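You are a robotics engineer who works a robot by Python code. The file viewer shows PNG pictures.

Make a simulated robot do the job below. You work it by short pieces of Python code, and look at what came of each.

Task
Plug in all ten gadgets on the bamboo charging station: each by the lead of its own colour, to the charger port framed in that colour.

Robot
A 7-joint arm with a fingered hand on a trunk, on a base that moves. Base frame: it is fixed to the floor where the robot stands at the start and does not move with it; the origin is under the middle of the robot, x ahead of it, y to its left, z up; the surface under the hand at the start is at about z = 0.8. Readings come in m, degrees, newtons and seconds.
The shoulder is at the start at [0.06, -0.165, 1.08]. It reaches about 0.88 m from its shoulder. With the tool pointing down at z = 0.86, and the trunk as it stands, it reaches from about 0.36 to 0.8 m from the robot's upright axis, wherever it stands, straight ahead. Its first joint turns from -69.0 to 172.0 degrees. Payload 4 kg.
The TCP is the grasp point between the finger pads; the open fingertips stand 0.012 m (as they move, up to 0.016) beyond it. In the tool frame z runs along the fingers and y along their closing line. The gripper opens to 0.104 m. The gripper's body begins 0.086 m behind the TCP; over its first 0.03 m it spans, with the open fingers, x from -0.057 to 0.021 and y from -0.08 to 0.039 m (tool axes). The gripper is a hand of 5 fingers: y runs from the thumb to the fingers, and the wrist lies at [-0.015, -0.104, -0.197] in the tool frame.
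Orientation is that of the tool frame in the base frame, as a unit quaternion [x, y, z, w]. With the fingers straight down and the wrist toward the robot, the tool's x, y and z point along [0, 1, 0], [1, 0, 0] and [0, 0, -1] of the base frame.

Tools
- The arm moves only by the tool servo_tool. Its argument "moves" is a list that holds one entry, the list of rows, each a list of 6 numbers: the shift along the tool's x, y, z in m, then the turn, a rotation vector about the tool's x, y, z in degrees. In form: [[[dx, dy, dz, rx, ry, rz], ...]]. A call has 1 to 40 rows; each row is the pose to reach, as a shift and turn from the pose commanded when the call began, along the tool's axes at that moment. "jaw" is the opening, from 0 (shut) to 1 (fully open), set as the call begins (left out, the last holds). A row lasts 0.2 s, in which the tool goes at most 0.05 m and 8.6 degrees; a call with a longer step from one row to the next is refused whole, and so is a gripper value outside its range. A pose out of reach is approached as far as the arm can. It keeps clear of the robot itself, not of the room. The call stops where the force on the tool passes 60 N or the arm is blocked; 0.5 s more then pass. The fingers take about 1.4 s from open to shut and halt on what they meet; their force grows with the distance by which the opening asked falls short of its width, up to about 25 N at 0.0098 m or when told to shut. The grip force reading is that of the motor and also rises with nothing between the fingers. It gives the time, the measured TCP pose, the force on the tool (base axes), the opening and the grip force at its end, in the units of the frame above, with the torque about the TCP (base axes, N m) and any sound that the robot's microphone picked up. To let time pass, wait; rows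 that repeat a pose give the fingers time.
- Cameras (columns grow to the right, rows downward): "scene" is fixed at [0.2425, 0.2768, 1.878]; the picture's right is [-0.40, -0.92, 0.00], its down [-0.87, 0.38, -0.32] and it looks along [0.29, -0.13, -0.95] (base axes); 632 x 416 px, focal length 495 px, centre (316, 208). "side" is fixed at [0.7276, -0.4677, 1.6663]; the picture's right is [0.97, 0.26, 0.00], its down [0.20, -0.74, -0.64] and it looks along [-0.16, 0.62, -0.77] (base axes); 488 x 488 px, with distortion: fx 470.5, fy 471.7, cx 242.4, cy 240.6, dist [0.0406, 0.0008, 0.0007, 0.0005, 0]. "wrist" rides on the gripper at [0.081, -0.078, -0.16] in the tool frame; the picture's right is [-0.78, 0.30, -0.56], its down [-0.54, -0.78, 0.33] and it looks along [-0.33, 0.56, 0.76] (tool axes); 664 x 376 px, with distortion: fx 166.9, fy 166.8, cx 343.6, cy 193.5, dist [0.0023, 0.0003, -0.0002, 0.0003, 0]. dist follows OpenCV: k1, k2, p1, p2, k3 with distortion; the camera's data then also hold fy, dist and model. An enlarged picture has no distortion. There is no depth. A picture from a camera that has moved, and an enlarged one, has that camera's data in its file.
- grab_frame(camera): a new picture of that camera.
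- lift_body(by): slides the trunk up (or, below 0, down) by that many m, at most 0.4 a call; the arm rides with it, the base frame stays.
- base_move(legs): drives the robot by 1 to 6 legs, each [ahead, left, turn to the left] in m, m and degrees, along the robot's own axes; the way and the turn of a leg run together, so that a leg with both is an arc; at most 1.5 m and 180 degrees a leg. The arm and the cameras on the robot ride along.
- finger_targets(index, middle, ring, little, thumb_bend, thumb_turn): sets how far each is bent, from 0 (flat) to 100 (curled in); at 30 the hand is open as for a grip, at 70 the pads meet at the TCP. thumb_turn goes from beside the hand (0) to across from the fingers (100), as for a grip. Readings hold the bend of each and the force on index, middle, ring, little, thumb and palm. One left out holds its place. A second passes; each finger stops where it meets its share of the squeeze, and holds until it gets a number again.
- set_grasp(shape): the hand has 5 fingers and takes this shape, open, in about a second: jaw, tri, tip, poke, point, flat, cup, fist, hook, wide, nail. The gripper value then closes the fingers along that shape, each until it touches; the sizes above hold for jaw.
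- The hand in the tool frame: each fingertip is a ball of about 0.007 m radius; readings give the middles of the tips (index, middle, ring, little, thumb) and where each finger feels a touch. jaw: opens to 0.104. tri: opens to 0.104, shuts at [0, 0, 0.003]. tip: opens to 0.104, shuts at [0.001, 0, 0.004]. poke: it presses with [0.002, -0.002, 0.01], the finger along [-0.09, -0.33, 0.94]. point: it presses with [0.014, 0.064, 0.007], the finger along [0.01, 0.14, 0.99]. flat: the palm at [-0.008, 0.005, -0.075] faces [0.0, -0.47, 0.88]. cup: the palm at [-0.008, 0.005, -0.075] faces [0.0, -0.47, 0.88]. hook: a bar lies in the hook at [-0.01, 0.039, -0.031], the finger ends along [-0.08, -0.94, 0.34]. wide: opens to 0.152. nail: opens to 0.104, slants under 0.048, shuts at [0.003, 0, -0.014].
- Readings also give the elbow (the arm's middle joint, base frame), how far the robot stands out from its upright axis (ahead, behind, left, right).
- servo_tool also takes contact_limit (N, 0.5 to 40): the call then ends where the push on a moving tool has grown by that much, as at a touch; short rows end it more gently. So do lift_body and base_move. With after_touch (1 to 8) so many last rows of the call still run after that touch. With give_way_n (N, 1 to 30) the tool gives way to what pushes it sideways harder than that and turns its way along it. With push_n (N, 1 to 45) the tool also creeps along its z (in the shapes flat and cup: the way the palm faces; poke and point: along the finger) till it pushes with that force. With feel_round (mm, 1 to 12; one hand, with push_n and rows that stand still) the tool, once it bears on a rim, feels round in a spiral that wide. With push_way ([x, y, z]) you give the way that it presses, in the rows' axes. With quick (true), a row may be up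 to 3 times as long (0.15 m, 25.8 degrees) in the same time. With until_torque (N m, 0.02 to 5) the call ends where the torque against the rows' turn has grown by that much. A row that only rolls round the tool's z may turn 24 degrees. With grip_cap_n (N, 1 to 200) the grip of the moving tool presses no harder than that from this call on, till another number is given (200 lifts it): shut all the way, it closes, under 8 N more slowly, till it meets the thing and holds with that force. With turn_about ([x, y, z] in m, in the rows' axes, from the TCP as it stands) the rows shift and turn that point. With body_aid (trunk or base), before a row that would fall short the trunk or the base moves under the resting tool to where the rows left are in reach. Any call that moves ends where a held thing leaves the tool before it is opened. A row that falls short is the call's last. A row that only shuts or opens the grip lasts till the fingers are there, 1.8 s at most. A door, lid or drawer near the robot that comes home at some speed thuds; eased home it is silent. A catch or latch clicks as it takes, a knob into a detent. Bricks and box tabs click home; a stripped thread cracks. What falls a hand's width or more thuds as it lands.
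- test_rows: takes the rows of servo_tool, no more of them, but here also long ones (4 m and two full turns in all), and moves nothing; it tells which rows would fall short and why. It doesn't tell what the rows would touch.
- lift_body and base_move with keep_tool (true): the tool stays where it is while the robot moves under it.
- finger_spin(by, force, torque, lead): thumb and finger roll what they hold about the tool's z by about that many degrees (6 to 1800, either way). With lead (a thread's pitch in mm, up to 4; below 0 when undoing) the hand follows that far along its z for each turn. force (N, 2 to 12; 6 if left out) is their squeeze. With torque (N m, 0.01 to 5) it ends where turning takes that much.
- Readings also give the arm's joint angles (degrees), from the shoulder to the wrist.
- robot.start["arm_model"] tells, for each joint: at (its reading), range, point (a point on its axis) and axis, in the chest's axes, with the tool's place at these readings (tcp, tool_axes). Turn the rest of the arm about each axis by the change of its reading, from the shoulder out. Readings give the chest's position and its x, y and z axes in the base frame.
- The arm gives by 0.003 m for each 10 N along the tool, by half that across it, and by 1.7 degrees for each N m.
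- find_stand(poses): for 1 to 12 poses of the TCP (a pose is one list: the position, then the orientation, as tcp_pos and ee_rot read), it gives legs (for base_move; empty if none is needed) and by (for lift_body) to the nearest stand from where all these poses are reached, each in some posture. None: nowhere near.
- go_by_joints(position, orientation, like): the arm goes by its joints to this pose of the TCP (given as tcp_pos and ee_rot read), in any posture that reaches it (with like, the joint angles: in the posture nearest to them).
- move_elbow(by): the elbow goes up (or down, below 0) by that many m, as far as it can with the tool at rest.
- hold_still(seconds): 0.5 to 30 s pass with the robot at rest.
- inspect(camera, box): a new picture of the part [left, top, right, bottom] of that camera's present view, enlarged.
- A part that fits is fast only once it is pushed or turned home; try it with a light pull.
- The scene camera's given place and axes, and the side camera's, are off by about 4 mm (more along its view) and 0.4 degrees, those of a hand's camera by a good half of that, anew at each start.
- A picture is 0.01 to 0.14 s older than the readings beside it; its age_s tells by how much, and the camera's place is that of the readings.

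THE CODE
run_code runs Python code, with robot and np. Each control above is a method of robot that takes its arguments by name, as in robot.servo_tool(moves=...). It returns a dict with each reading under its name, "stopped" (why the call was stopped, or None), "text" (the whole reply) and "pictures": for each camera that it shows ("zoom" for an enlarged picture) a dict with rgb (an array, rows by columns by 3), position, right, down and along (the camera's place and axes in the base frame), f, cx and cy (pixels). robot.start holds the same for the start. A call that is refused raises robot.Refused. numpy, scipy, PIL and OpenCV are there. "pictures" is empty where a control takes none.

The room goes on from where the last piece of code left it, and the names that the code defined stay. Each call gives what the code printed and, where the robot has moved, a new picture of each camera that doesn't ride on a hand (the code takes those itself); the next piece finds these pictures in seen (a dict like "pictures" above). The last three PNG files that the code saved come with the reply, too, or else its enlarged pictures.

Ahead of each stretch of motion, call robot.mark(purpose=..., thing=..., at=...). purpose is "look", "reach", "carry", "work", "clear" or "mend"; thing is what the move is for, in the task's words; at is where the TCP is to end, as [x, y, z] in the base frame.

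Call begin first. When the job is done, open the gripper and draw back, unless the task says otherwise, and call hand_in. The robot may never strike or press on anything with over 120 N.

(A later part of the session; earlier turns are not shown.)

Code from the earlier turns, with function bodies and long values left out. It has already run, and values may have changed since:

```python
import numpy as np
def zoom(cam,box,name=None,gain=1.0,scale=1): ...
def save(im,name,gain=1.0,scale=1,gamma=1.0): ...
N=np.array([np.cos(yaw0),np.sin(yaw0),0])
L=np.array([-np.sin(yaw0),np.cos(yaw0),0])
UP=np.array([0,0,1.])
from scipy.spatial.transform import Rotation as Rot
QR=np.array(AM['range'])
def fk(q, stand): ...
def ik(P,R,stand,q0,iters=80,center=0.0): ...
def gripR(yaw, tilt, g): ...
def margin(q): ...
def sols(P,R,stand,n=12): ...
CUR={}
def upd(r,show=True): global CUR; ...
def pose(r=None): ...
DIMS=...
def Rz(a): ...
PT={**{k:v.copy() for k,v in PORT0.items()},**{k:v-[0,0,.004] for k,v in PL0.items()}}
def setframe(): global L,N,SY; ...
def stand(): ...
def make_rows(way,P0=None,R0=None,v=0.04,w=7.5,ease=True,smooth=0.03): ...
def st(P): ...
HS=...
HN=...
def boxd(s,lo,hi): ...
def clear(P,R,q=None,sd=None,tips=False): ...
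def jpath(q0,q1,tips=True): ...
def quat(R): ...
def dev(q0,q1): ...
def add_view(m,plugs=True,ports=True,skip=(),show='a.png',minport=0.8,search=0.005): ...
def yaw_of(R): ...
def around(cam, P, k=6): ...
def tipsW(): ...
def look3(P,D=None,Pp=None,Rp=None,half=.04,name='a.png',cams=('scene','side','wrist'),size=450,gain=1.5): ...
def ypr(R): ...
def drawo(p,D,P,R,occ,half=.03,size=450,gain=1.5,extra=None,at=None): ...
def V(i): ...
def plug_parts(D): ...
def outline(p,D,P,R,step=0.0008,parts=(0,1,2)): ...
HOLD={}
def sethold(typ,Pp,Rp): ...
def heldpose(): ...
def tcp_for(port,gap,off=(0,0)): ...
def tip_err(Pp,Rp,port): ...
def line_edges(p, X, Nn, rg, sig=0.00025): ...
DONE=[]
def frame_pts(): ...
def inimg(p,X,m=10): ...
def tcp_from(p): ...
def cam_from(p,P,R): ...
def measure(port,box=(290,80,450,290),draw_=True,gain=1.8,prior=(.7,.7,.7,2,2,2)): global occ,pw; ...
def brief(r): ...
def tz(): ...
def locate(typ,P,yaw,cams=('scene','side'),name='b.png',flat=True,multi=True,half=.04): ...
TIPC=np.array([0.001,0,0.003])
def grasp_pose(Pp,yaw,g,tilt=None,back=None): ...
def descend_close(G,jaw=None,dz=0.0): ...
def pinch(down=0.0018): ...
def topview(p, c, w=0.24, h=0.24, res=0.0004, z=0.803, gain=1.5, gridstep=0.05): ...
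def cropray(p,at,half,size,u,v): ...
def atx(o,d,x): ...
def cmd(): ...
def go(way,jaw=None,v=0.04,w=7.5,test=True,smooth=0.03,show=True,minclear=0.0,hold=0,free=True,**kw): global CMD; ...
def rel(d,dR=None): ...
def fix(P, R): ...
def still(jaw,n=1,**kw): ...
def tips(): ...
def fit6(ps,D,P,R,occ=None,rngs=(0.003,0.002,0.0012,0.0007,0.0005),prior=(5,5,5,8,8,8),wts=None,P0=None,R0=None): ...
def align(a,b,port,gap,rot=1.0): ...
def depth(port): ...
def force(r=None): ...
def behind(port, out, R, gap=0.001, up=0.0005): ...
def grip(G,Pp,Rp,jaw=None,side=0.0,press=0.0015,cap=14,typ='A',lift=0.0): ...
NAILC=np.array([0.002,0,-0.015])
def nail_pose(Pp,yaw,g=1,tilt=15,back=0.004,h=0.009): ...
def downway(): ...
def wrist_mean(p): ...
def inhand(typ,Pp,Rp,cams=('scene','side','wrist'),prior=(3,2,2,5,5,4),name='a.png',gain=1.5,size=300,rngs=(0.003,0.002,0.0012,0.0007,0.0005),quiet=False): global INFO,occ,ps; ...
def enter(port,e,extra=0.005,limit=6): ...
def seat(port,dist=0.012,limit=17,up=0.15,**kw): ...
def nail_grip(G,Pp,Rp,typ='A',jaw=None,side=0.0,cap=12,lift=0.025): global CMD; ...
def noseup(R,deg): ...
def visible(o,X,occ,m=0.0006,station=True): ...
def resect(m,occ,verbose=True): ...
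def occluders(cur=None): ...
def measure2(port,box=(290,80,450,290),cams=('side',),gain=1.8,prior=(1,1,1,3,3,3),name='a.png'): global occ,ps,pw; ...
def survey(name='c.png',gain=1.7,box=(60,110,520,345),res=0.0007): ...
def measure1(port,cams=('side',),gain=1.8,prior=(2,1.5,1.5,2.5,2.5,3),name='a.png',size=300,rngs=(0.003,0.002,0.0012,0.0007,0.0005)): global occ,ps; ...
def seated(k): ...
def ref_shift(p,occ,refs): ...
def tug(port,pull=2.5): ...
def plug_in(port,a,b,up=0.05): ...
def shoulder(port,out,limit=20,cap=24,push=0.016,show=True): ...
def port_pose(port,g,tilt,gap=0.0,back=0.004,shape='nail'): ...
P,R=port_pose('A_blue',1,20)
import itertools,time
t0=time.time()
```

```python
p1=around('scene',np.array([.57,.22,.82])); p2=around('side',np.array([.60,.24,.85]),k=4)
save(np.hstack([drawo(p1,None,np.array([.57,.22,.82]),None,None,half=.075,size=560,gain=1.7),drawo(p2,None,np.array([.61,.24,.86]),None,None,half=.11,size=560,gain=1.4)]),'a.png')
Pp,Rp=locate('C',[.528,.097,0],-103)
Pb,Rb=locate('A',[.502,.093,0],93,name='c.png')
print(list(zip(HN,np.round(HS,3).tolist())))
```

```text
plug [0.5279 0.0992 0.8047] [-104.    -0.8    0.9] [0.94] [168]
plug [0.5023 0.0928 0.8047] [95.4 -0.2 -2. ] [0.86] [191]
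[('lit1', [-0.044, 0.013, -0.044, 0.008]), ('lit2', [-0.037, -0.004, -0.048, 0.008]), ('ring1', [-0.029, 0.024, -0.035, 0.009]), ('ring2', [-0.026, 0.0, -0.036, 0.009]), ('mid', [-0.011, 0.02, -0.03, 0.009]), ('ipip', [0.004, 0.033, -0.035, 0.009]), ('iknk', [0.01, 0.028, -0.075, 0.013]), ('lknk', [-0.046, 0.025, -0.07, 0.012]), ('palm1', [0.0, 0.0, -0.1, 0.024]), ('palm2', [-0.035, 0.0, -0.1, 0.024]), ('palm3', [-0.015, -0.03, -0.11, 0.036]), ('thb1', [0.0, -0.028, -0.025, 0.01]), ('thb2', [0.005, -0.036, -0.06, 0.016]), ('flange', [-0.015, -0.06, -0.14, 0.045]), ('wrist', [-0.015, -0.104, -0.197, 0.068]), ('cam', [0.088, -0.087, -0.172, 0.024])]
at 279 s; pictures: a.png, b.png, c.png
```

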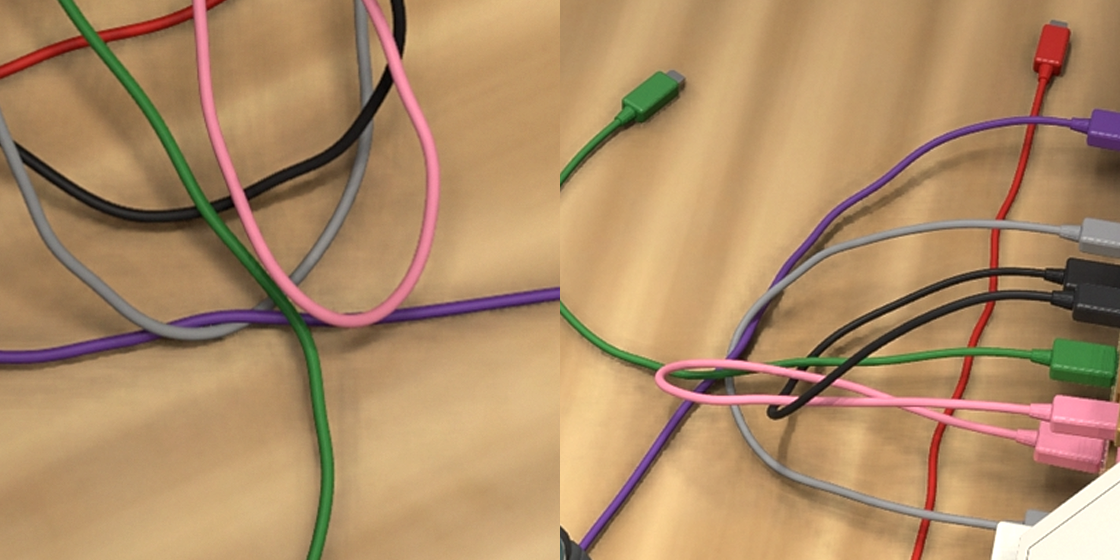

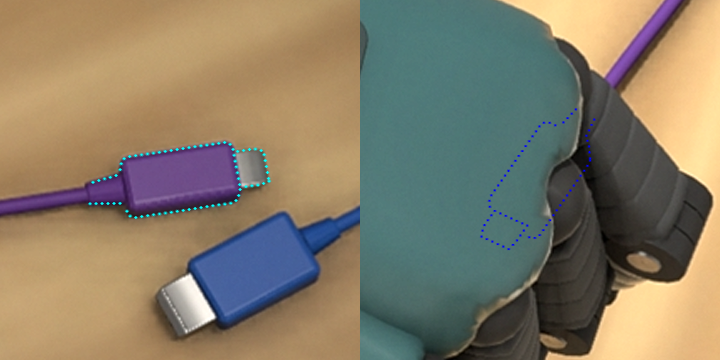

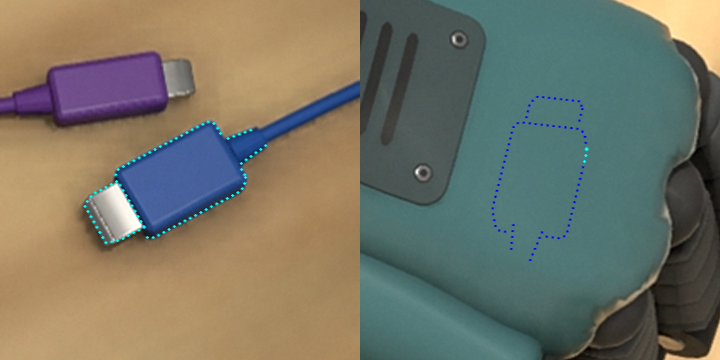

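```python
yaw=yaw_of(Rp); G=nail_pose(Pp,yaw,2,42,back=0.007); pd=Rz(yaw)[:,0]
pre=(G[0]-pd*0.010+UP*0.016,G[1])
print(G[0],clear(*G)[:2])
q0=np.array(CUR['joint angles'])
for q in sols(*pre,stand(),n=16): print(np.round(q),round(margin(q),1),jpath(q0,q),dev(q0,q),np.round(fk(q,stand())[2][3],2))
Pi=port_pose('C_purple',2,42,back=0.007); print(Pi[0],clear(*Pi)[:2])
for q in sols(*Pi,stand(),n=12): print(np.round(q),round(margin(q),1),np.round(fk(q,stand())[2][3],2))
go([pre],test='only')
```

```text
[0.5268 0.0948 0.7994] [(0.007769709467491679, 'table', 'thb1'), (0.12336435918024731, 'ledge', 'iknk')]
[  -5.    2.   -5.   91.  128.   85. -146.] 25.2 (0.005, 'table', 'tipT', np.float64(1.0), array([0.53, 0.1 , 0.82])) (np.float64(0.507), np.float64(0.0)) [0.18 0.09 1.01]
[ -5.  -0.  -3.  91. -54. -82.  33.] 22.7 (-0.012, 'station', 'tipI', np.float64(0.86), array([0.67, 0.22, 0.92])) (np.float64(0.373), np.float64(0.0)) [0.18 0.1  1.01]
[  15.   36.  -54.   91.   -8. -106.   69.] 9.3 (-0.011, 'ledge', 'tipI', np.float64(0.62), array([0.68, 0.09, 0.9 ])) (np.float64(0.154), np.float64(0.0)) [ 0.34 -0.03  1.08]
[0.7168 0.2691 0.9369] [(0.010625390006135814, 'station', 'thb1'), (0.1222770374815187, 'poster', 'flange')]
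[ 25.  49. -42.  90.  52. -28. -54.] 53.5 [ 0.39 -0.08  1.15]
[ 44.  57. -72.  90.  42. -18. -29.] 53.5 [ 0.43 -0.09  1.21]
[  14.   34.  -16.   90. -129.   43.  106.] 35.0 [ 0.34 -0.03  1.08]
[ 87. -18. 135.  90. 150.  72. -10.] 5.5 [0.44 0.32 1.32]
(0.02376970946749169, 'table', 'thb1') 10 every row is in reach
at 279 s; pictures: scene, side
```

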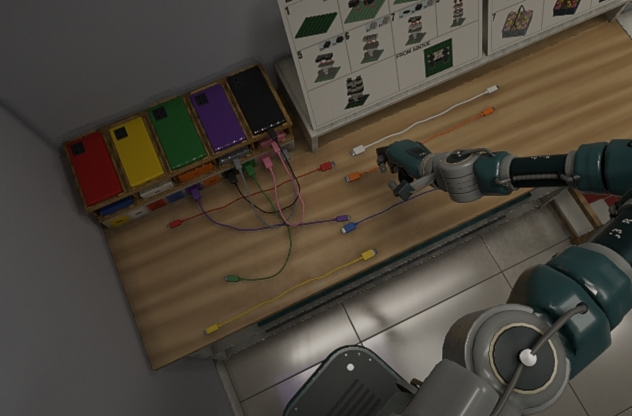

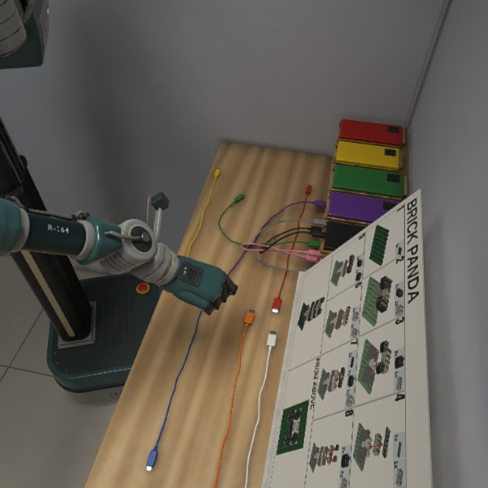

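```python
def simq(way,q=None,sd=None,center=3):
    q=np.array(CUR['joint angles'] if q is None else q,float); sd=sd or stand()
    P0,R0,_,_=fk(q,sd); rows,PP,RR=make_rows(way,P0,R0,v=0.04,w=7.5,smooth=0.0); worst=(9,)
    for i,(p,r) in enumerate(zip(PP,RR)):
        q,e=ik(p,r,sd,q,iters=14,center=center); c=clear(p,r,q,sd)[0]
        if c[0]<worst[0]: worst=(round(c[0],3),c[1],c[2],i)
        if any(np.linalg.norm(p-w[0])<1e-6 for w in way) or i==len(PP)-1 or i%6==5: print('  ',i,np.round(p,2),np.round(q),round(e,3))
    print('  worst',worst); return q
def nway(c,yaw,tilt,g=2):
    R=gripR(yaw,tilt,g); return (np.array(c,float)-R@NAILC,R)
W=[pre,nway([.49,.15,.87],-75,42),nway([.51,.24,.94],-35,42),nway([.62,.269,.955],0,42),Pi]
simq(W)
rows,PP,RR=make_rows(W,*cmd(),v=0.05,w=8.5,smooth=0.0); print(len(rows)); print(robot.test_rows(moves=[rows[:40]])['text'][:400])
```

```text
5 [0.53 0.07 0.85] [  61.   59. -118.  110.   21.  -83.  108.] 0.0
   11 [0.5  0.13 0.85] [  54.   44. -116.  110.   11. -103.   92.] 0.0
   17 [0.52 0.23 0.93] [  58.   52. -113.  125.  -11.  -84.   58.] 0.0
   23 [0.68 0.27 0.94] [  69.   60. -108.   99.   -3.  -19.   31.] 0.0
   25 [0.72 0.27 0.94] [  70.   57. -108.   90.    1.  -11.   28.] 0.0
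  worst (0.011, 'station', 'thb1', 25)
23
every row is in reach
fingertips at the last pose, as now bent (base frame): [[0.705, 0.286, 0.944], [0.692, 0.265, 0.977], [0.698, 0.261, 0.995], [0.703, 0.26, 1.007], [0.705, 0.249, 0.946]]
at 279 s; pictures: scene, side
```

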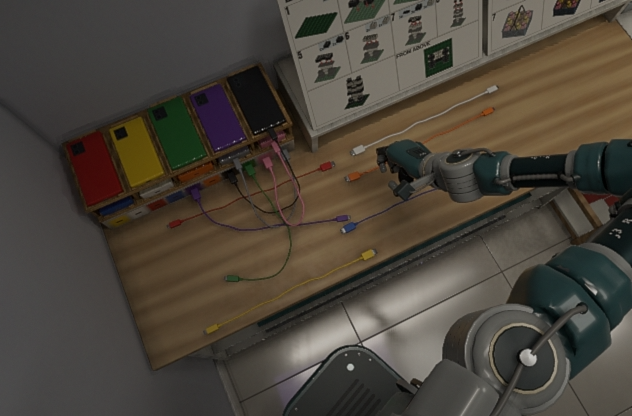

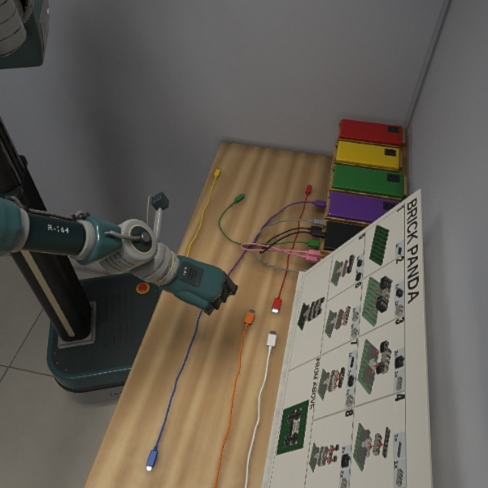

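```python
G=nail_pose(Pp,yaw,2,40,back=0.007); pre=(G[0]-pd*0.010+UP*0.014+Rz(yaw)[:,1]*0.002,G[1])
robot.mark(purpose='reach',thing='purple lead, gadget plug',at=list(G[0]))
r=go([pre],jaw=0.17); tips()
Pp2,Rp2=locate('C',Pp,yaw,cams=('side',),multi=False,name=None)
look3(Pp,DIMS['C'],Pp,Rp,half=.04,size=400)
T=tipsW(); print((T[[0,4]]-Pp)@Rp*1e3)
```

```text
t 282.4 stop None tcp [0.5314, 0.1023, 0.8136] F [0.0, -0.6, 0.4] w 0.0178 gf 0.0 ff [0.1, 0.0, 0.1, 0.0, 0.0, 0.0] q [  60.   39. -121.   93.   34.  -95.  108.]
   tips [0.0028, 0.0153, -0.0139] [0.0025, -0.0177, -0.0154] touch None
plug [0.5282 0.0991 0.8048] [-104.7   -1.8    0.6] [0.83] [155]
[[-15.2234  18.1838  17.2345]
 [-15.9499 -14.7927  19.0666]]
at 282 s; pictures: scene, side, a.png
```

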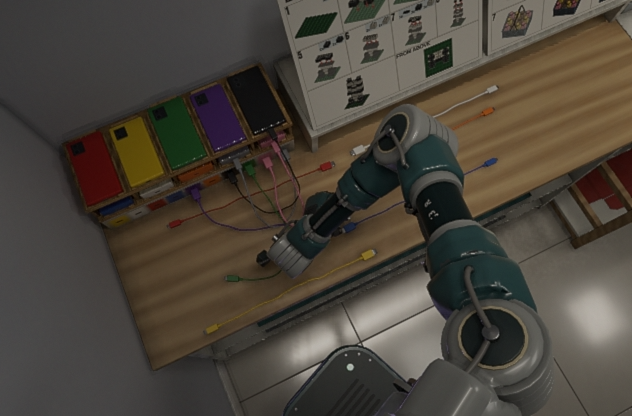

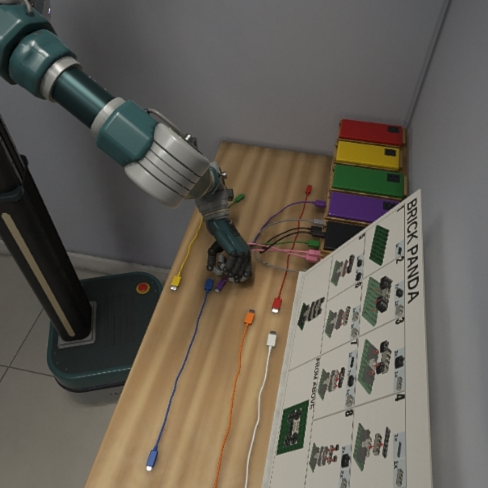

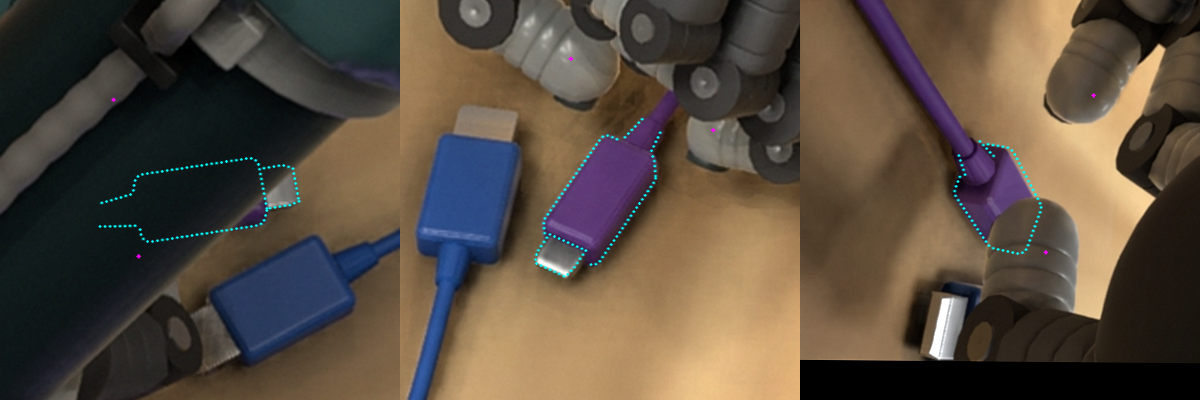

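```python
def about(c,dR,d=(0,0,0)):
    P,R=cmd(); return (c+dR@(P-c)+np.array(d,float),dR@R)
T=tipsW(); c=T[[0,4]].mean(0); dR=Rot.from_rotvec(pd*3,degrees=True).as_matrix()
w1=about(c,dR,-pd*0.004-UP*0.008); w2=about(c,dR,-pd*0.004-UP*0.0155); w3=about(c,dR,pd*0.0095-UP*0.0155)
r=go([w1,w2,w3],v=0.004,smooth=0,test=False,contact_limit=5,minclear=-0.005,free=False); tips()
T=tipsW(); print((T[[0,4]]-Pp)@Rp*1e3)
look3(Pp,DIMS['C'],Pp,Rp,half=.03,size=400,cams=('side','wrist'))
```

```text
t 284.3 stop stopped in row 7: the force on the tool changed by as much as was asked; the commanded pose now lies on the row's line, as far along as the tool got tcp [0.5344, 0.1067, 0.7979] F [0.3, -1.0, 3.4] w 0.0179 gf 0.1 ff [0.1, 0.1, 0.0, 0.1, 3.9, 0.1] q [  58.   37. -121.   89.   32.  -96.  110.]
   tips [0.0028, 0.0153, -0.0139] [0.0012, -0.0157, -0.0146] touch [None, [0.0068, -0.0115, -0.0078]]
[[-19.9518  19.3041   2.3152]
 [-19.2199 -11.7352   2.5988]]
at 284 s; pictures: scene, side, a.png
```

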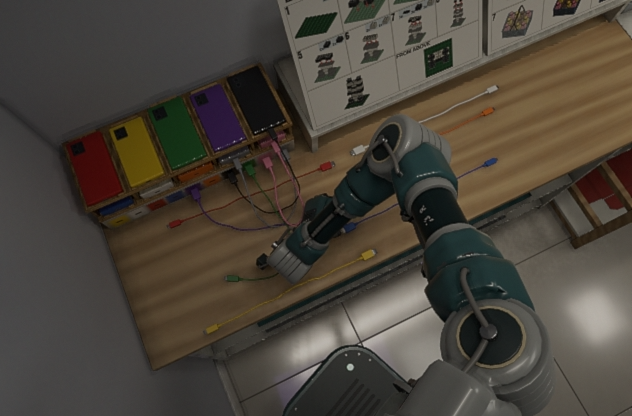

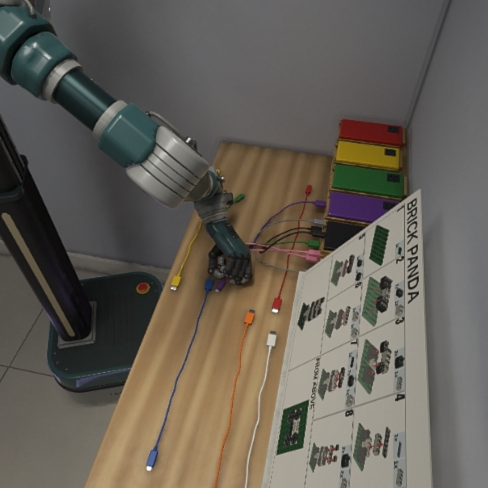

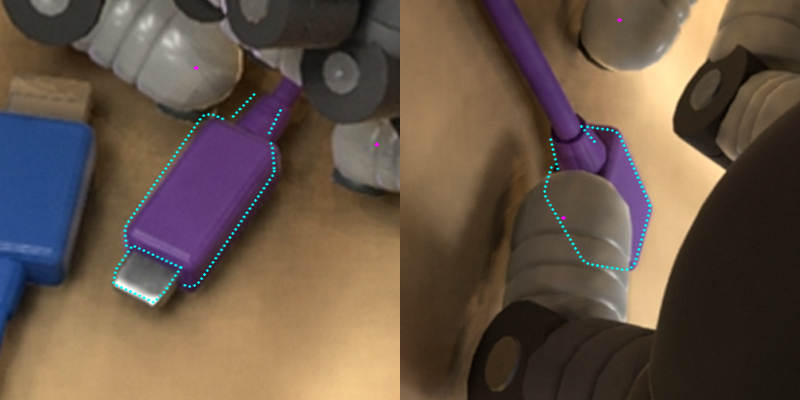

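```python
l=Rz(yaw)[:,1]
r=go([rel(UP*0.0016-l*0.0018),rel(UP*0.0016-l*0.0018+pd*0.0135)],v=0.004,smooth=0,test=False,contact_limit=6,minclear=-0.005,free=False); tips()
T=tipsW(); print((T[[0,4]]-Pp)@Rp*1e3)
look3(Pp,DIMS['C'],Pp,Rp,half=.03,size=400,cams=('side','wrist'))
```

```text
t 286.1 stop None tcp [0.53, 0.0956, 0.8013] F [-0.2, 1.6, 5.0] w 0.0185 gf 0.0 ff [0.0, 0.0, 0.0, 0.0, 4.6, 0.0] q [  57.   39. -121.   91.   31.  -96.  111.]
   tips [0.0028, 0.0153, -0.0139] [0.003, -0.017, -0.0154] touch [None, [0.0074, -0.0119, -0.008]]
[[ -8.1544  17.8265   5.8554]
 [ -9.3128 -14.4876   5.6726]]
at 286 s; pictures: scene, side, a.png
```

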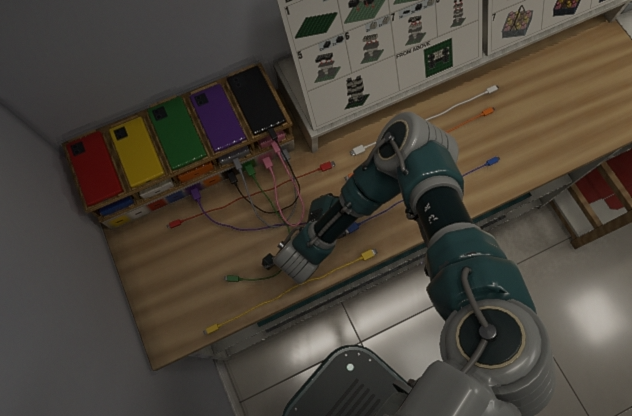

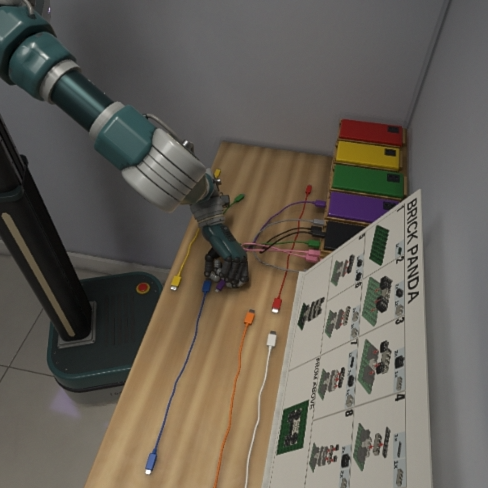

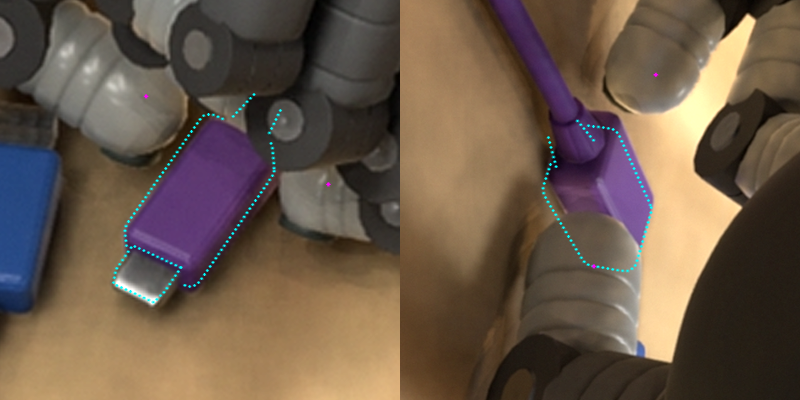

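```python
T=tipsW(); c=T[[0,4]].mean(0); dR=Rot.from_rotvec(-pd*2.5,degrees=True).as_matrix()
r=go([about(c,dR,pd*0.003-l*0.0005)],v=0.004,w=2,smooth=0,test=False,minclear=-0.005,free=False); tips()
r=upd(robot.servo_tool(moves=[[[0,0,0,0,0,0]]*2],push_n=3.5,push_way=downway(),jaw=0.0,grip_cap_n=12)); CMD=None; tips()
T=tipsW(); print((T[[0,4]]-Pp)@Rp*1e3)
P,R=pose(); lat=(Pp-P)@R[:,1]; mid=(CUR['fingertips'][0][1]+CUR['fingertips'][4][1])/2
sethold('C',Pp+R[:,1]*(mid-lat)+UP*.0015,Rp)
robot.mark(purpose='carry',thing='purple lead, gadget plug',at=list(tcp_for('C_purple',0.0)[0]))
r=go([rel(UP*0.022)],v=0.009,test=False); tips()
a,b=inhand('C',*heldpose(),cams=('side','wrist'),size=400)
```

```text
t 287.0 stop None tcp [0.5257, 0.0902, 0.7994] F [0.5, 1.2, 2.6] w 0.0183 gf 0.0 ff [0.0, 0.0, 0.1, 0.0, 2.2, 0.0] q [  58.   40. -121.   92.   32.  -94.  109.]
   tips [0.0028, 0.0153, -0.0139] [0.0017, -0.0162, -0.0146] touch [None, [0.0073, -0.0132, -0.0076]]
t 289.0 stop None tcp [0.5253, 0.0895, 0.7999] F [-0.2, -2.3, 6.3] w 0.009 gf 12.2 ff [15.1, 0.1, 0.1, 0.1, 9.6, 0.0] q [  58.   40. -121.   92.   32.  -94.  109.]
   tips [0.0051, 0.0113, -0.0141] [0.0024, -0.0129, -0.0159] touch [[0.0055, 0.0081, -0.0093], [0.0007, -0.0071, -0.0127]]
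[[ -2.9488  11.1238   2.6228]
 [ -2.1471 -13.0637   5.8622]]
t 290.2 stop None tcp [0.5276, 0.0898, 0.8201] F [-0.2, -0.8, 0.2] w 0.0083 gf 5.1 ff [4.6, 0.1, 0.0, 0.1, 4.6, 0.1] q [  60.   42. -120.   96.   32.  -96.  108.]
   tips [0.0044, 0.0098, -0.0138] [0.003, -0.014, -0.0146] touch [[0.0037, 0.005, -0.0127], [0.0032, -0.0083, -0.014]]
held [0.5277 0.0987 0.8254] [-107.     0.3   -1.3] good [0.87 0.96] [82, 57] sd [0.24 0.53 0.76 2.   0.73 0.76] sh [ 0.4   0.07 -0.31] moved [ 1.4 -1.3 -1. ]
at 290 s; pictures: scene, side, a.png
```

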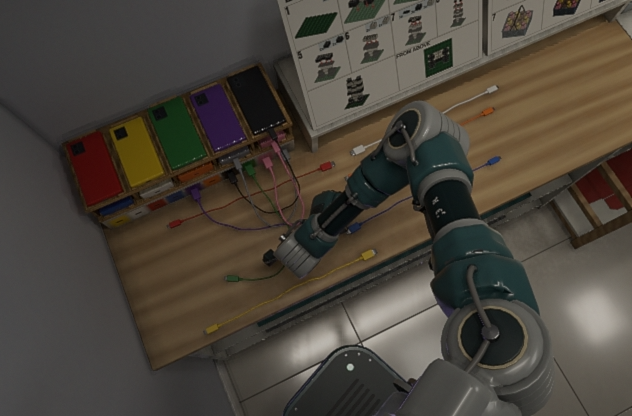

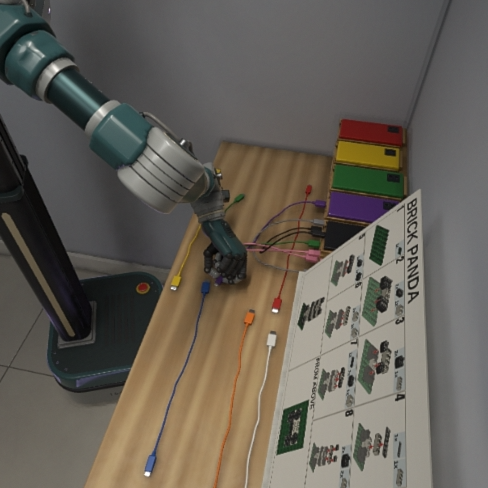

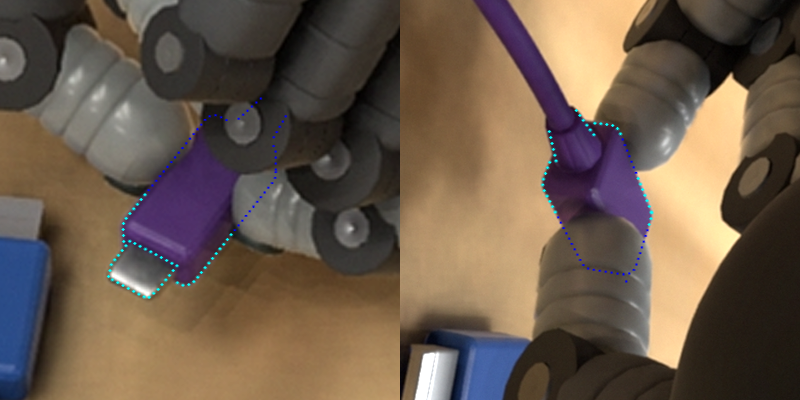

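```python
sethold('C',a,b); print(HOLD['p'],(tipsW()[[0,4]]-a)@b*1e3)
def plug_way(c,yaw,pitch=0):
    Rpl=Rz(yaw)@Rot.from_euler('y',-pitch,degrees=True).as_matrix(); Rt=Rpl@HOLD['R'].T
    return np.array(c,float)-Rt@HOLD['p'],Rt
W=[plug_way([.505,.12,.86],-90),plug_way([.495,.17,.90],-65),plug_way([.53,.24,.95],-30),plug_way([.62,.265,.955],0)]
r=go(W,jaw=0,grip_cap_n=22,v=0.03); tips()
p2=around('side',np.array([.58,.26,.88]),k=3); p1=around('scene',np.array([.58,.26,.88]),k=3)
save(np.hstack([drawo(p1,None,np.array([.58,.28,.86]),None,None,half=.14,size=560,gain=1.7),drawo(p2,None,np.array([.59,.27,.87]),None,None,half=.16,size=560,gain=1.4)]),'a.png')
```

```text
[ 0.0032 -0.002  -0.0097] [[ -4.1155  11.5806   2.784 ]
 [ -2.4102 -12.1996   3.5803]]
t 294.7 stop None tcp [0.6271, 0.2714, 0.9477] F [0.3, 0.3, -0.4] w 0.0076 gf 9.8 ff [9.2, 0.0, 0.0, 0.0, 9.4, 0.0] q [  78.   62. -122.  109.  -15.  -23.   46.]
   tips [0.0038, 0.0107, -0.013] [0.0017, -0.0136, -0.0153] touch [[0.0025, 0.0049, -0.0096], [0.0016, -0.0079, -0.0125]]
at 295 s; pictures: scene, side, a.png
```

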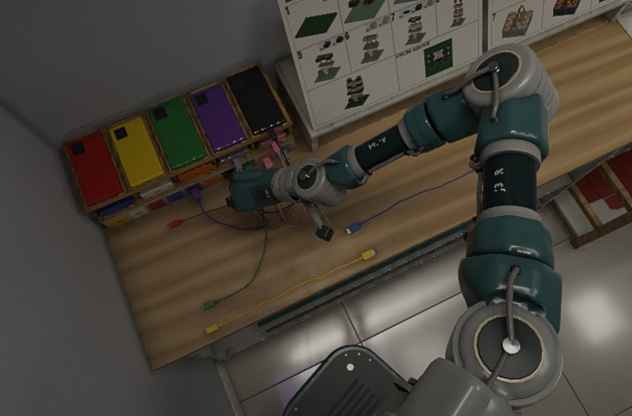

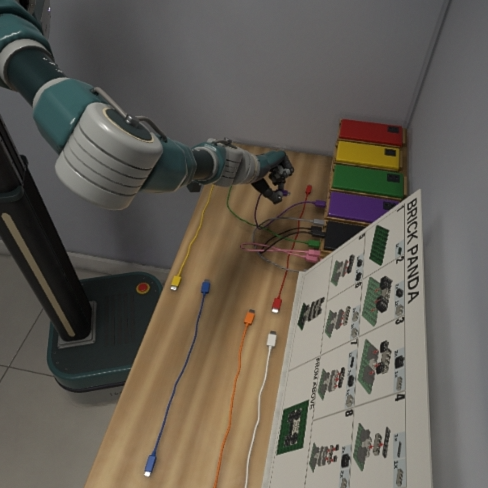

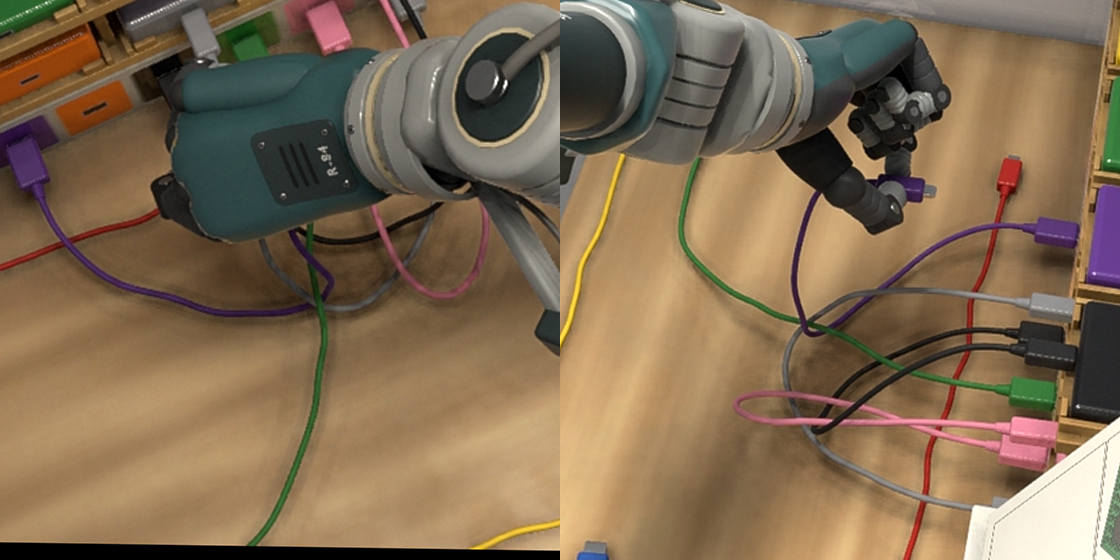

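```python
port='C_purple'
r=go([fix(*tcp_for(port,0.015))],v=0.02); tips()
a,b=measure2(port,box=(240,80,420,290))
```

```text
t 296.2 stop None tcp [0.7006, 0.2695, 0.9372] F [0.8, -0.2, 0.0] w 0.0076 gf 9.9 ff [9.4, 0.0, 0.1, 0.0, 9.5, 0.0] q [  76.   58. -117.   93.  -16.   -8.   48.]
   tips [0.0038, 0.0107, -0.013] [0.0017, -0.0136, -0.0153] touch [[0.0009, 0.0055, -0.0099], [0.0014, -0.0083, -0.0123]]
resect [ 0.63  0.97  0.27 -0.02 -0.12 -1.86] edges 380 good 0.8 ports 9
read [-13.75  -1.58   0.28] pred [-13.61  -0.54   0.69] fit [-13.14   0.79   0.65] [ 4.8  2.6 -2.4] [0.98 0.93] [59, 90]
at 296 s; pictures: scene, side, a.png
```

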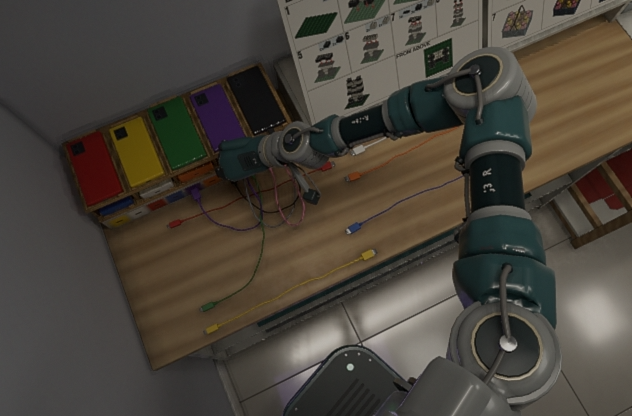

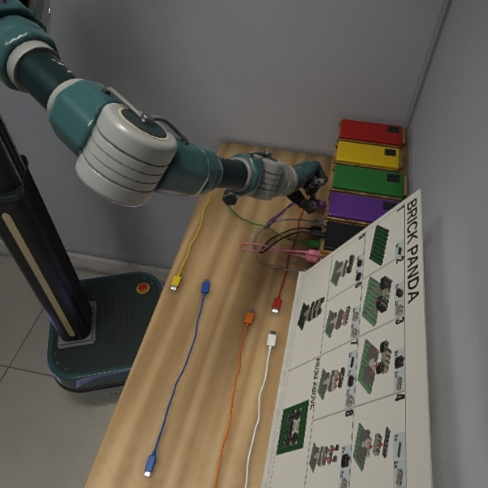

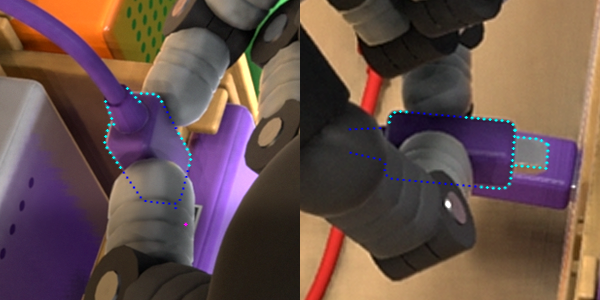

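```python
robot.mark(purpose='work',thing='purple gadget plug into the purple gadget',at=list(tcp_for(port,-0.0064)[0]))
r=go([align(a,b,port,0.0035,rot=0.6)],v=0.004,w=2,test=False,free=False)
a,b=measure2(port,box=(240,80,420,290))
```

```text
t 297.3 stop None tcp [0.71, 0.2692, 0.9367] F [-0.4, 0.1, 0.2] w 0.0077 gf 9.9 ff [8.8, 0.0, 0.1, 0.0, 9.0, 0.0] q [  75.   58. -115.   91.  -16.   -6.   49.]
resect [0.41 0.52 0.98 0.89 0.2  1.81] edges 378 good 0.82 ports 9
read [-3.81 -1.31 -0.6 ] pred [-4.1  -0.12 -0.52] fit [-4.23 -0.93 -0.88] [0.8 1.6 1.4] [0.77 0.72] [57, 85]
at 297 s; pictures: scene, side, a.png
```

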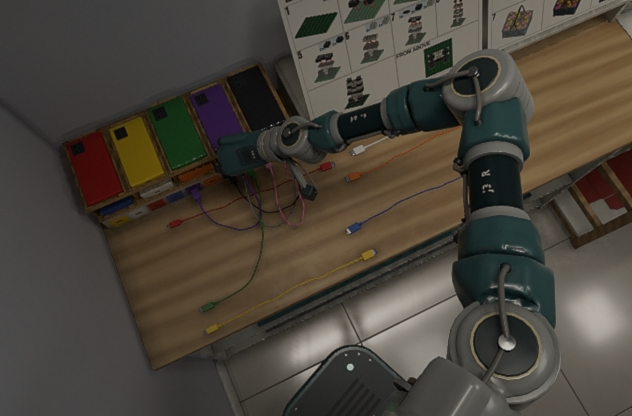

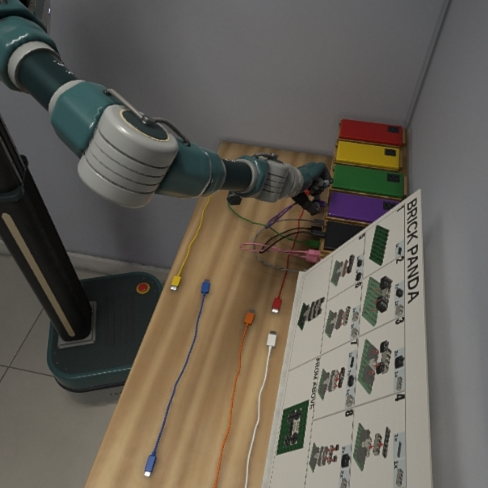

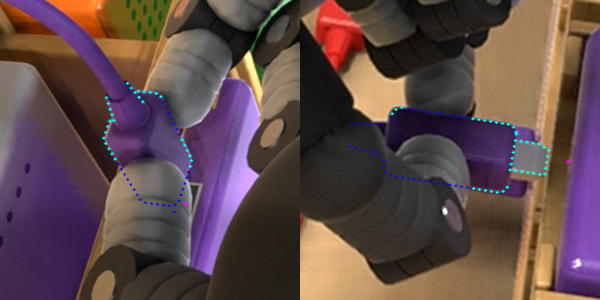

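```python
ok=plug_in(port,a,b); print(ok)
if not ok and depth(port)[0]>4:
    ok=seat(port,dist=0.004,limit=8); print(ok)
look3(PT[port]-N*.012,half=.025,size=400,cams=('side','wrist'),gain=2)
```

```text
t 299.3 stop None tcp [0.7161, 0.2728, 0.9386] F [-4.1, -0.8, 0.6] w 0.0071 gf 22.1 ff [19.9, 0.0, 0.0, 0.1, 20.4, 0.1] q [  75.   57. -115.   89.  -15.   -5.   49.]
   depth [2.02 2.45 1.  ] F [-4.1 -0.6  0.6]
t 301.0 stop None tcp [0.7194, 0.2719, 0.9385] F [-14.4, -2.9, 1.6] w 0.0076 gf 24.9 ff [23.4, 0.0, 0.1, 0.0, 25.4, 0.0] q [  75.   56. -115.   88.  -15.   -4.   50.]
   depth [5.29 1.46 0.9 ] F [-14.5  -2.3   1.6]
   tips [0.0039, 0.0105, -0.014] [0.0051, -0.0138, -0.0154] touch [[0.002, 0.0046, -0.0083], [0.0027, -0.0078, -0.0086]]
False
t 302.2 stop None tcp [0.7255, 0.2719, 0.9386] F [-10.4, -0.4, 0.7] w 0.0076 gf 25.0 ff [22.8, 0.0, 0.0, 0.0, 23.0, 0.1] q [  75.   56. -115.   86.  -15.   -3.   50.]
   depth [11.38  1.19  1.  ] F [-10.4   0.    0.7]
   tips [0.0039, 0.0105, -0.014] [0.0048, -0.0128, -0.0153] touch [[0.0004, 0.0051, -0.0087], [0.0028, -0.0081, -0.0099]]
False
at 302 s; pictures: scene, side, a.png
```

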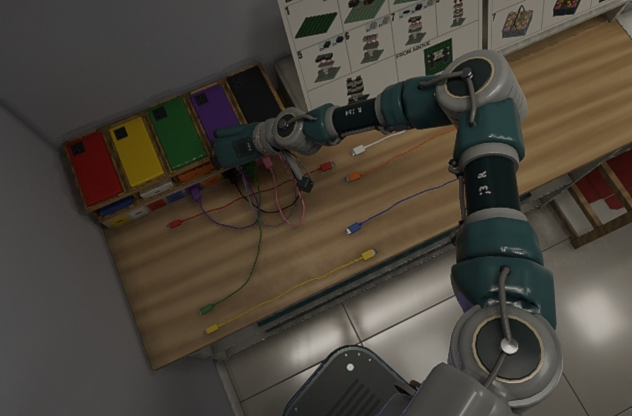

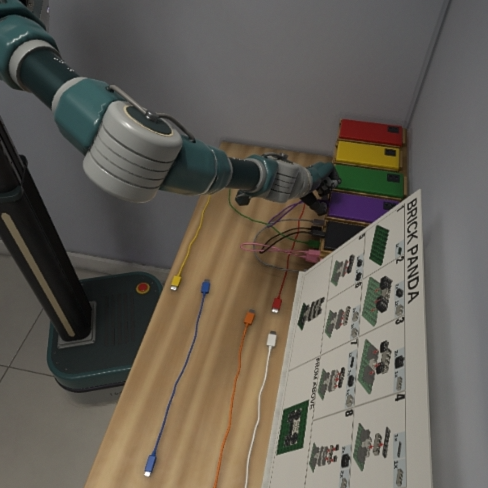

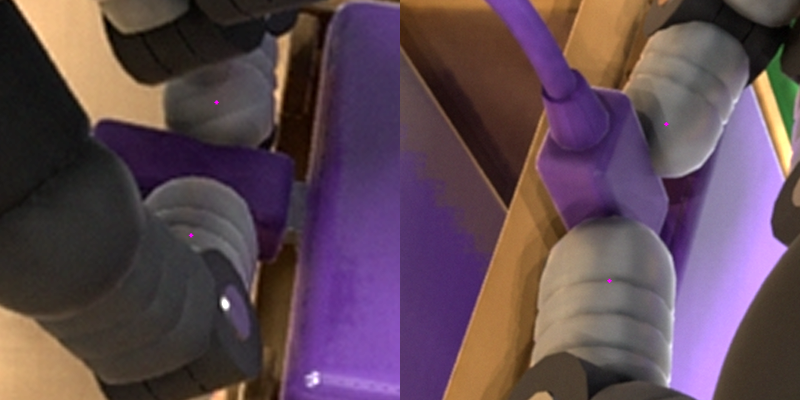

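```python
ok=shoulder(port,out=0.003); print(ok)
look3(PT[port]-N*.012,half=.025,size=400,cams=('side','wrist'),gain=2)
```

```text
t 305.1 stop None tcp [0.7246, 0.2702, 0.9392] F [-0.5, 0.7, 0.0] w 0.0184 gf 0.0 ff [0.0, 0.0, 0.2, 0.0, 0.0, 0.0] q [  76.   56. -115.   88.  -15.   -4.   49.]
t 306.7 stop None tcp [0.6984, 0.2703, 0.935] F [0.0, -0.6, -0.1] w 0.0183 gf 0.0 ff [0.0, 0.0, 0.0, 0.0, 0.0, 0.0] q [  74.   58. -115.   93.  -16.   -8.   48.]
t 308.5 stop None tcp [0.6979, 0.27, 0.9347] F [-1.4, -0.5, 0.3] w 0.0002 gf 5.2 ff [10.5, 0.1, 0.0, 0.0, 6.2, 0.1] q [  74.   58. -115.   93.  -16.   -8.   48.]
   tips [0.0036, 0.0036, -0.0141] [0.0025, -0.0089, -0.015] touch [[-0.0004, -0.0008, -0.011], [0.0003, -0.0051, -0.0129]]
t 311.8 stop stopped in row 13: the force on the tool changed by as much as was asked; the commanded pose now lies on the row's line, as far along as the tool got tcp [0.7001, 0.2724, 0.9331] F [-8.6, -1.2, 0.5] w 0.0002 gf 23.5 ff [12.2, 0.0, 0.0, 0.0, 11.6, 0.0] q [  73.   58. -114.   91.  -15.   -7.   48.]
  HEARD snap
   F [-8.6 -0.9  0.5]
   tips [0.0038, 0.0034, -0.0148] [0.0032, -0.0089, -0.0162] touch [[0.0014, -0.0015, -0.0116], [0.0014, -0.0042, -0.0139]]
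True
at 312 s; pictures: scene, side, b.png, a.png
```

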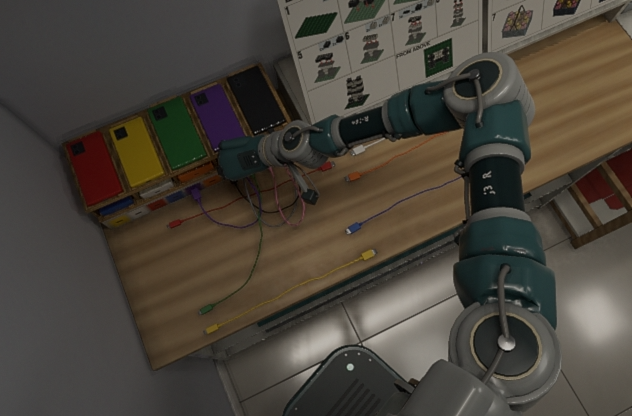

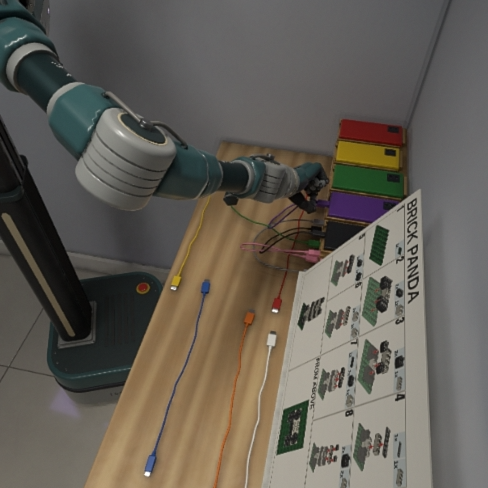

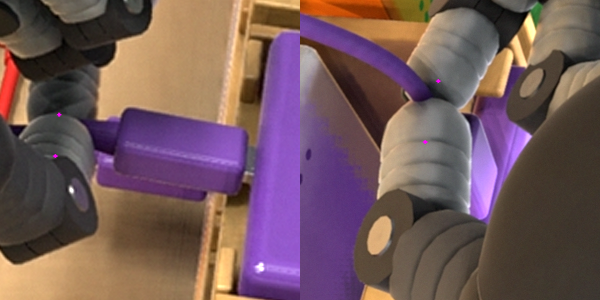

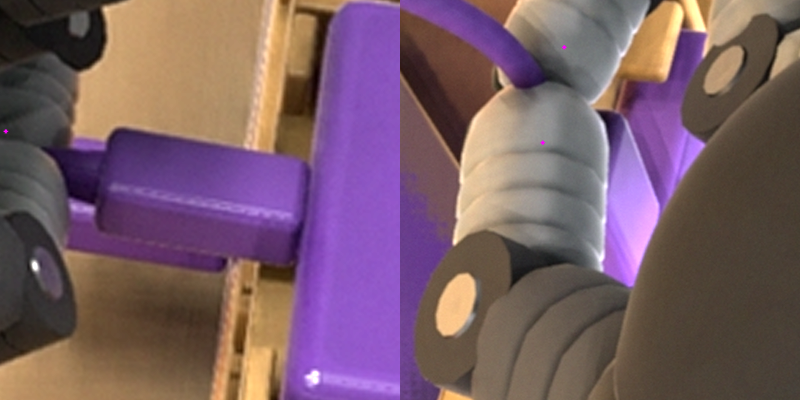

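```python
tug(port)
robot.mark(purpose='clear',thing='purple lead',at=[0.62,0.25,1.0])
r=still(0.16); P,R=cmd()
r=go([(P-N*0.012+UP*0.02,R),(P-N*0.08+UP*0.065-L*0.02,R)],v=0.03); tips()
T=tipsW(); c=T[4]+pose()[1]@[0,-.008,-.008]
PS=[around(cam,c) for cam in ('scene','side','wrist')]
save(np.hstack([drawo(p,None,c,None,None,half=.035,size=450,extra=T[[0,4]],gain=1.8) for p in PS]),'a.png')
look3(PT[port]-N*.012,half=.025,size=400,cams=('side','scene'),gain=2,name='b.png')
```

```text
t 313.3 stop None tcp [0.6971, 0.2673, 0.9339] F [-1.7, -4.3, 2.0] w 0.0002 gf 7.8 ff [0.0, 0.0, 0.0, 0.0, 0.1, 0.0] q [  74.   58. -114.   93.  -15.   -8.   48.]
  HEARD pop
   pull [-1.9 -4.2  2. ] -3.2
t 315.4 stop None tcp [0.6963, 0.2684, 0.9354] F [-0.5, 0.4, 0.7] w 0.0171 gf 0.0 ff [0.0, 0.0, 0.0, 0.1, 0.0, 0.1] q [  74.   59. -114.   93.  -15.   -8.   48.]
t 317.0 stop None tcp [0.6184, 0.2484, 0.9991] F [-0.2, 0.0, 0.6] w 0.0171 gf 0.0 ff [0.1, 0.1, 0.0, 0.0, 0.0, 0.0] q [  91.   70. -130.  117.   -5.  -18.   39.]
   tips [0.0026, 0.0154, -0.0125] [0.0033, -0.0165, -0.0151] touch None
at 318 s; pictures: scene, side, a.png, b.png
```

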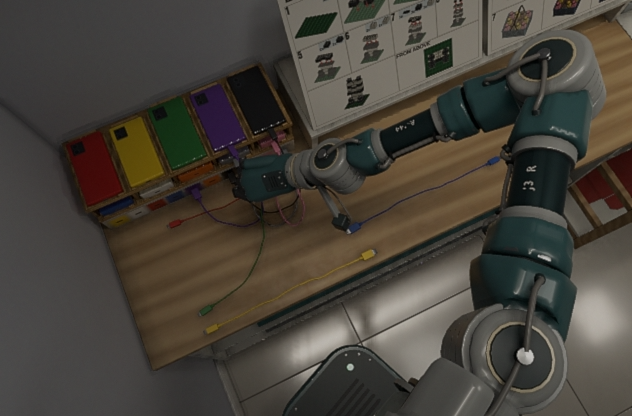

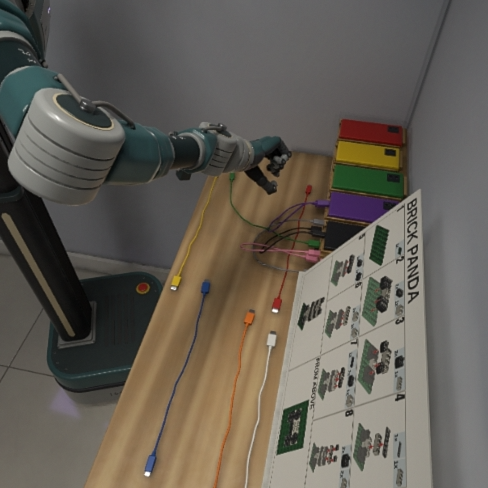

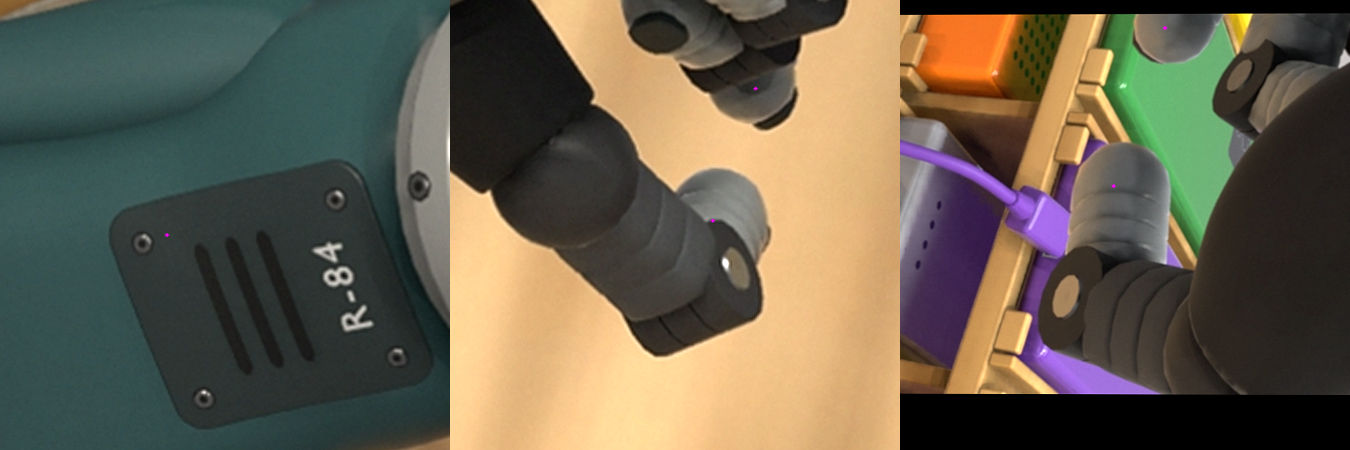

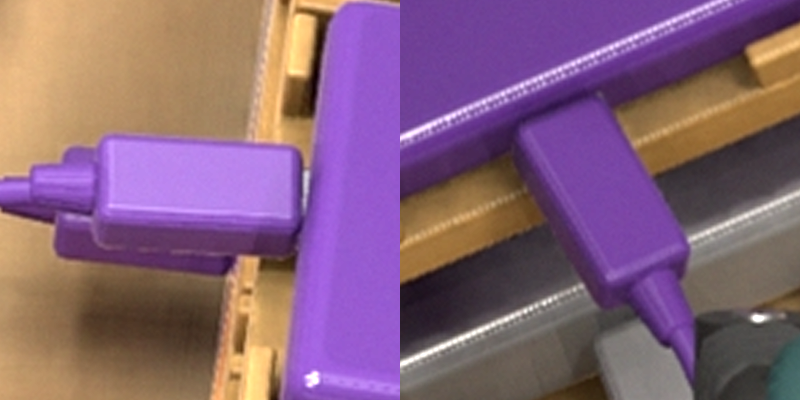

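```python
DONE.remove('C_purple')
sp=seated('C_purple'); print(sp)
a,b=locate('C',PT[port]-N*0.014,SY,flat=False,multi=False,cams=('scene','side'),half=.025); print(tip_err(a,b,port))
a2,b2=locate('C',PT['C_black']-N*0.0131,SY,flat=False,multi=False,cams=('scene','side'),half=.025,name='c.png'); print(tip_err(a2,b2,'C_black'))
look3(PT[port]-N*.012,half=.04,size=500,cams=('wrist',),gain=1.5,name='a.png')
```

```text
(array([0.7122, 0.2689, 0.9422]), array([[ 0.9992, -0.0405,  0.    ],
       [ 0.0405,  0.9992,  0.    ],
       [ 0.    ,  0.    ,  1.    ]]))
plug [0.7126 0.269  0.9429] [ 7.4  1.1 18.5] [1.   0.61] [102, 104]
[6.63 1.8  1.11]
plug [0.7168 0.1793 0.9428] [ 2.3 -0.  -4.8] [0.96 0.81] [98, 109]
[7.16 0.17 0.84]
at 321 s; pictures: b.png, c.png, a.png
```

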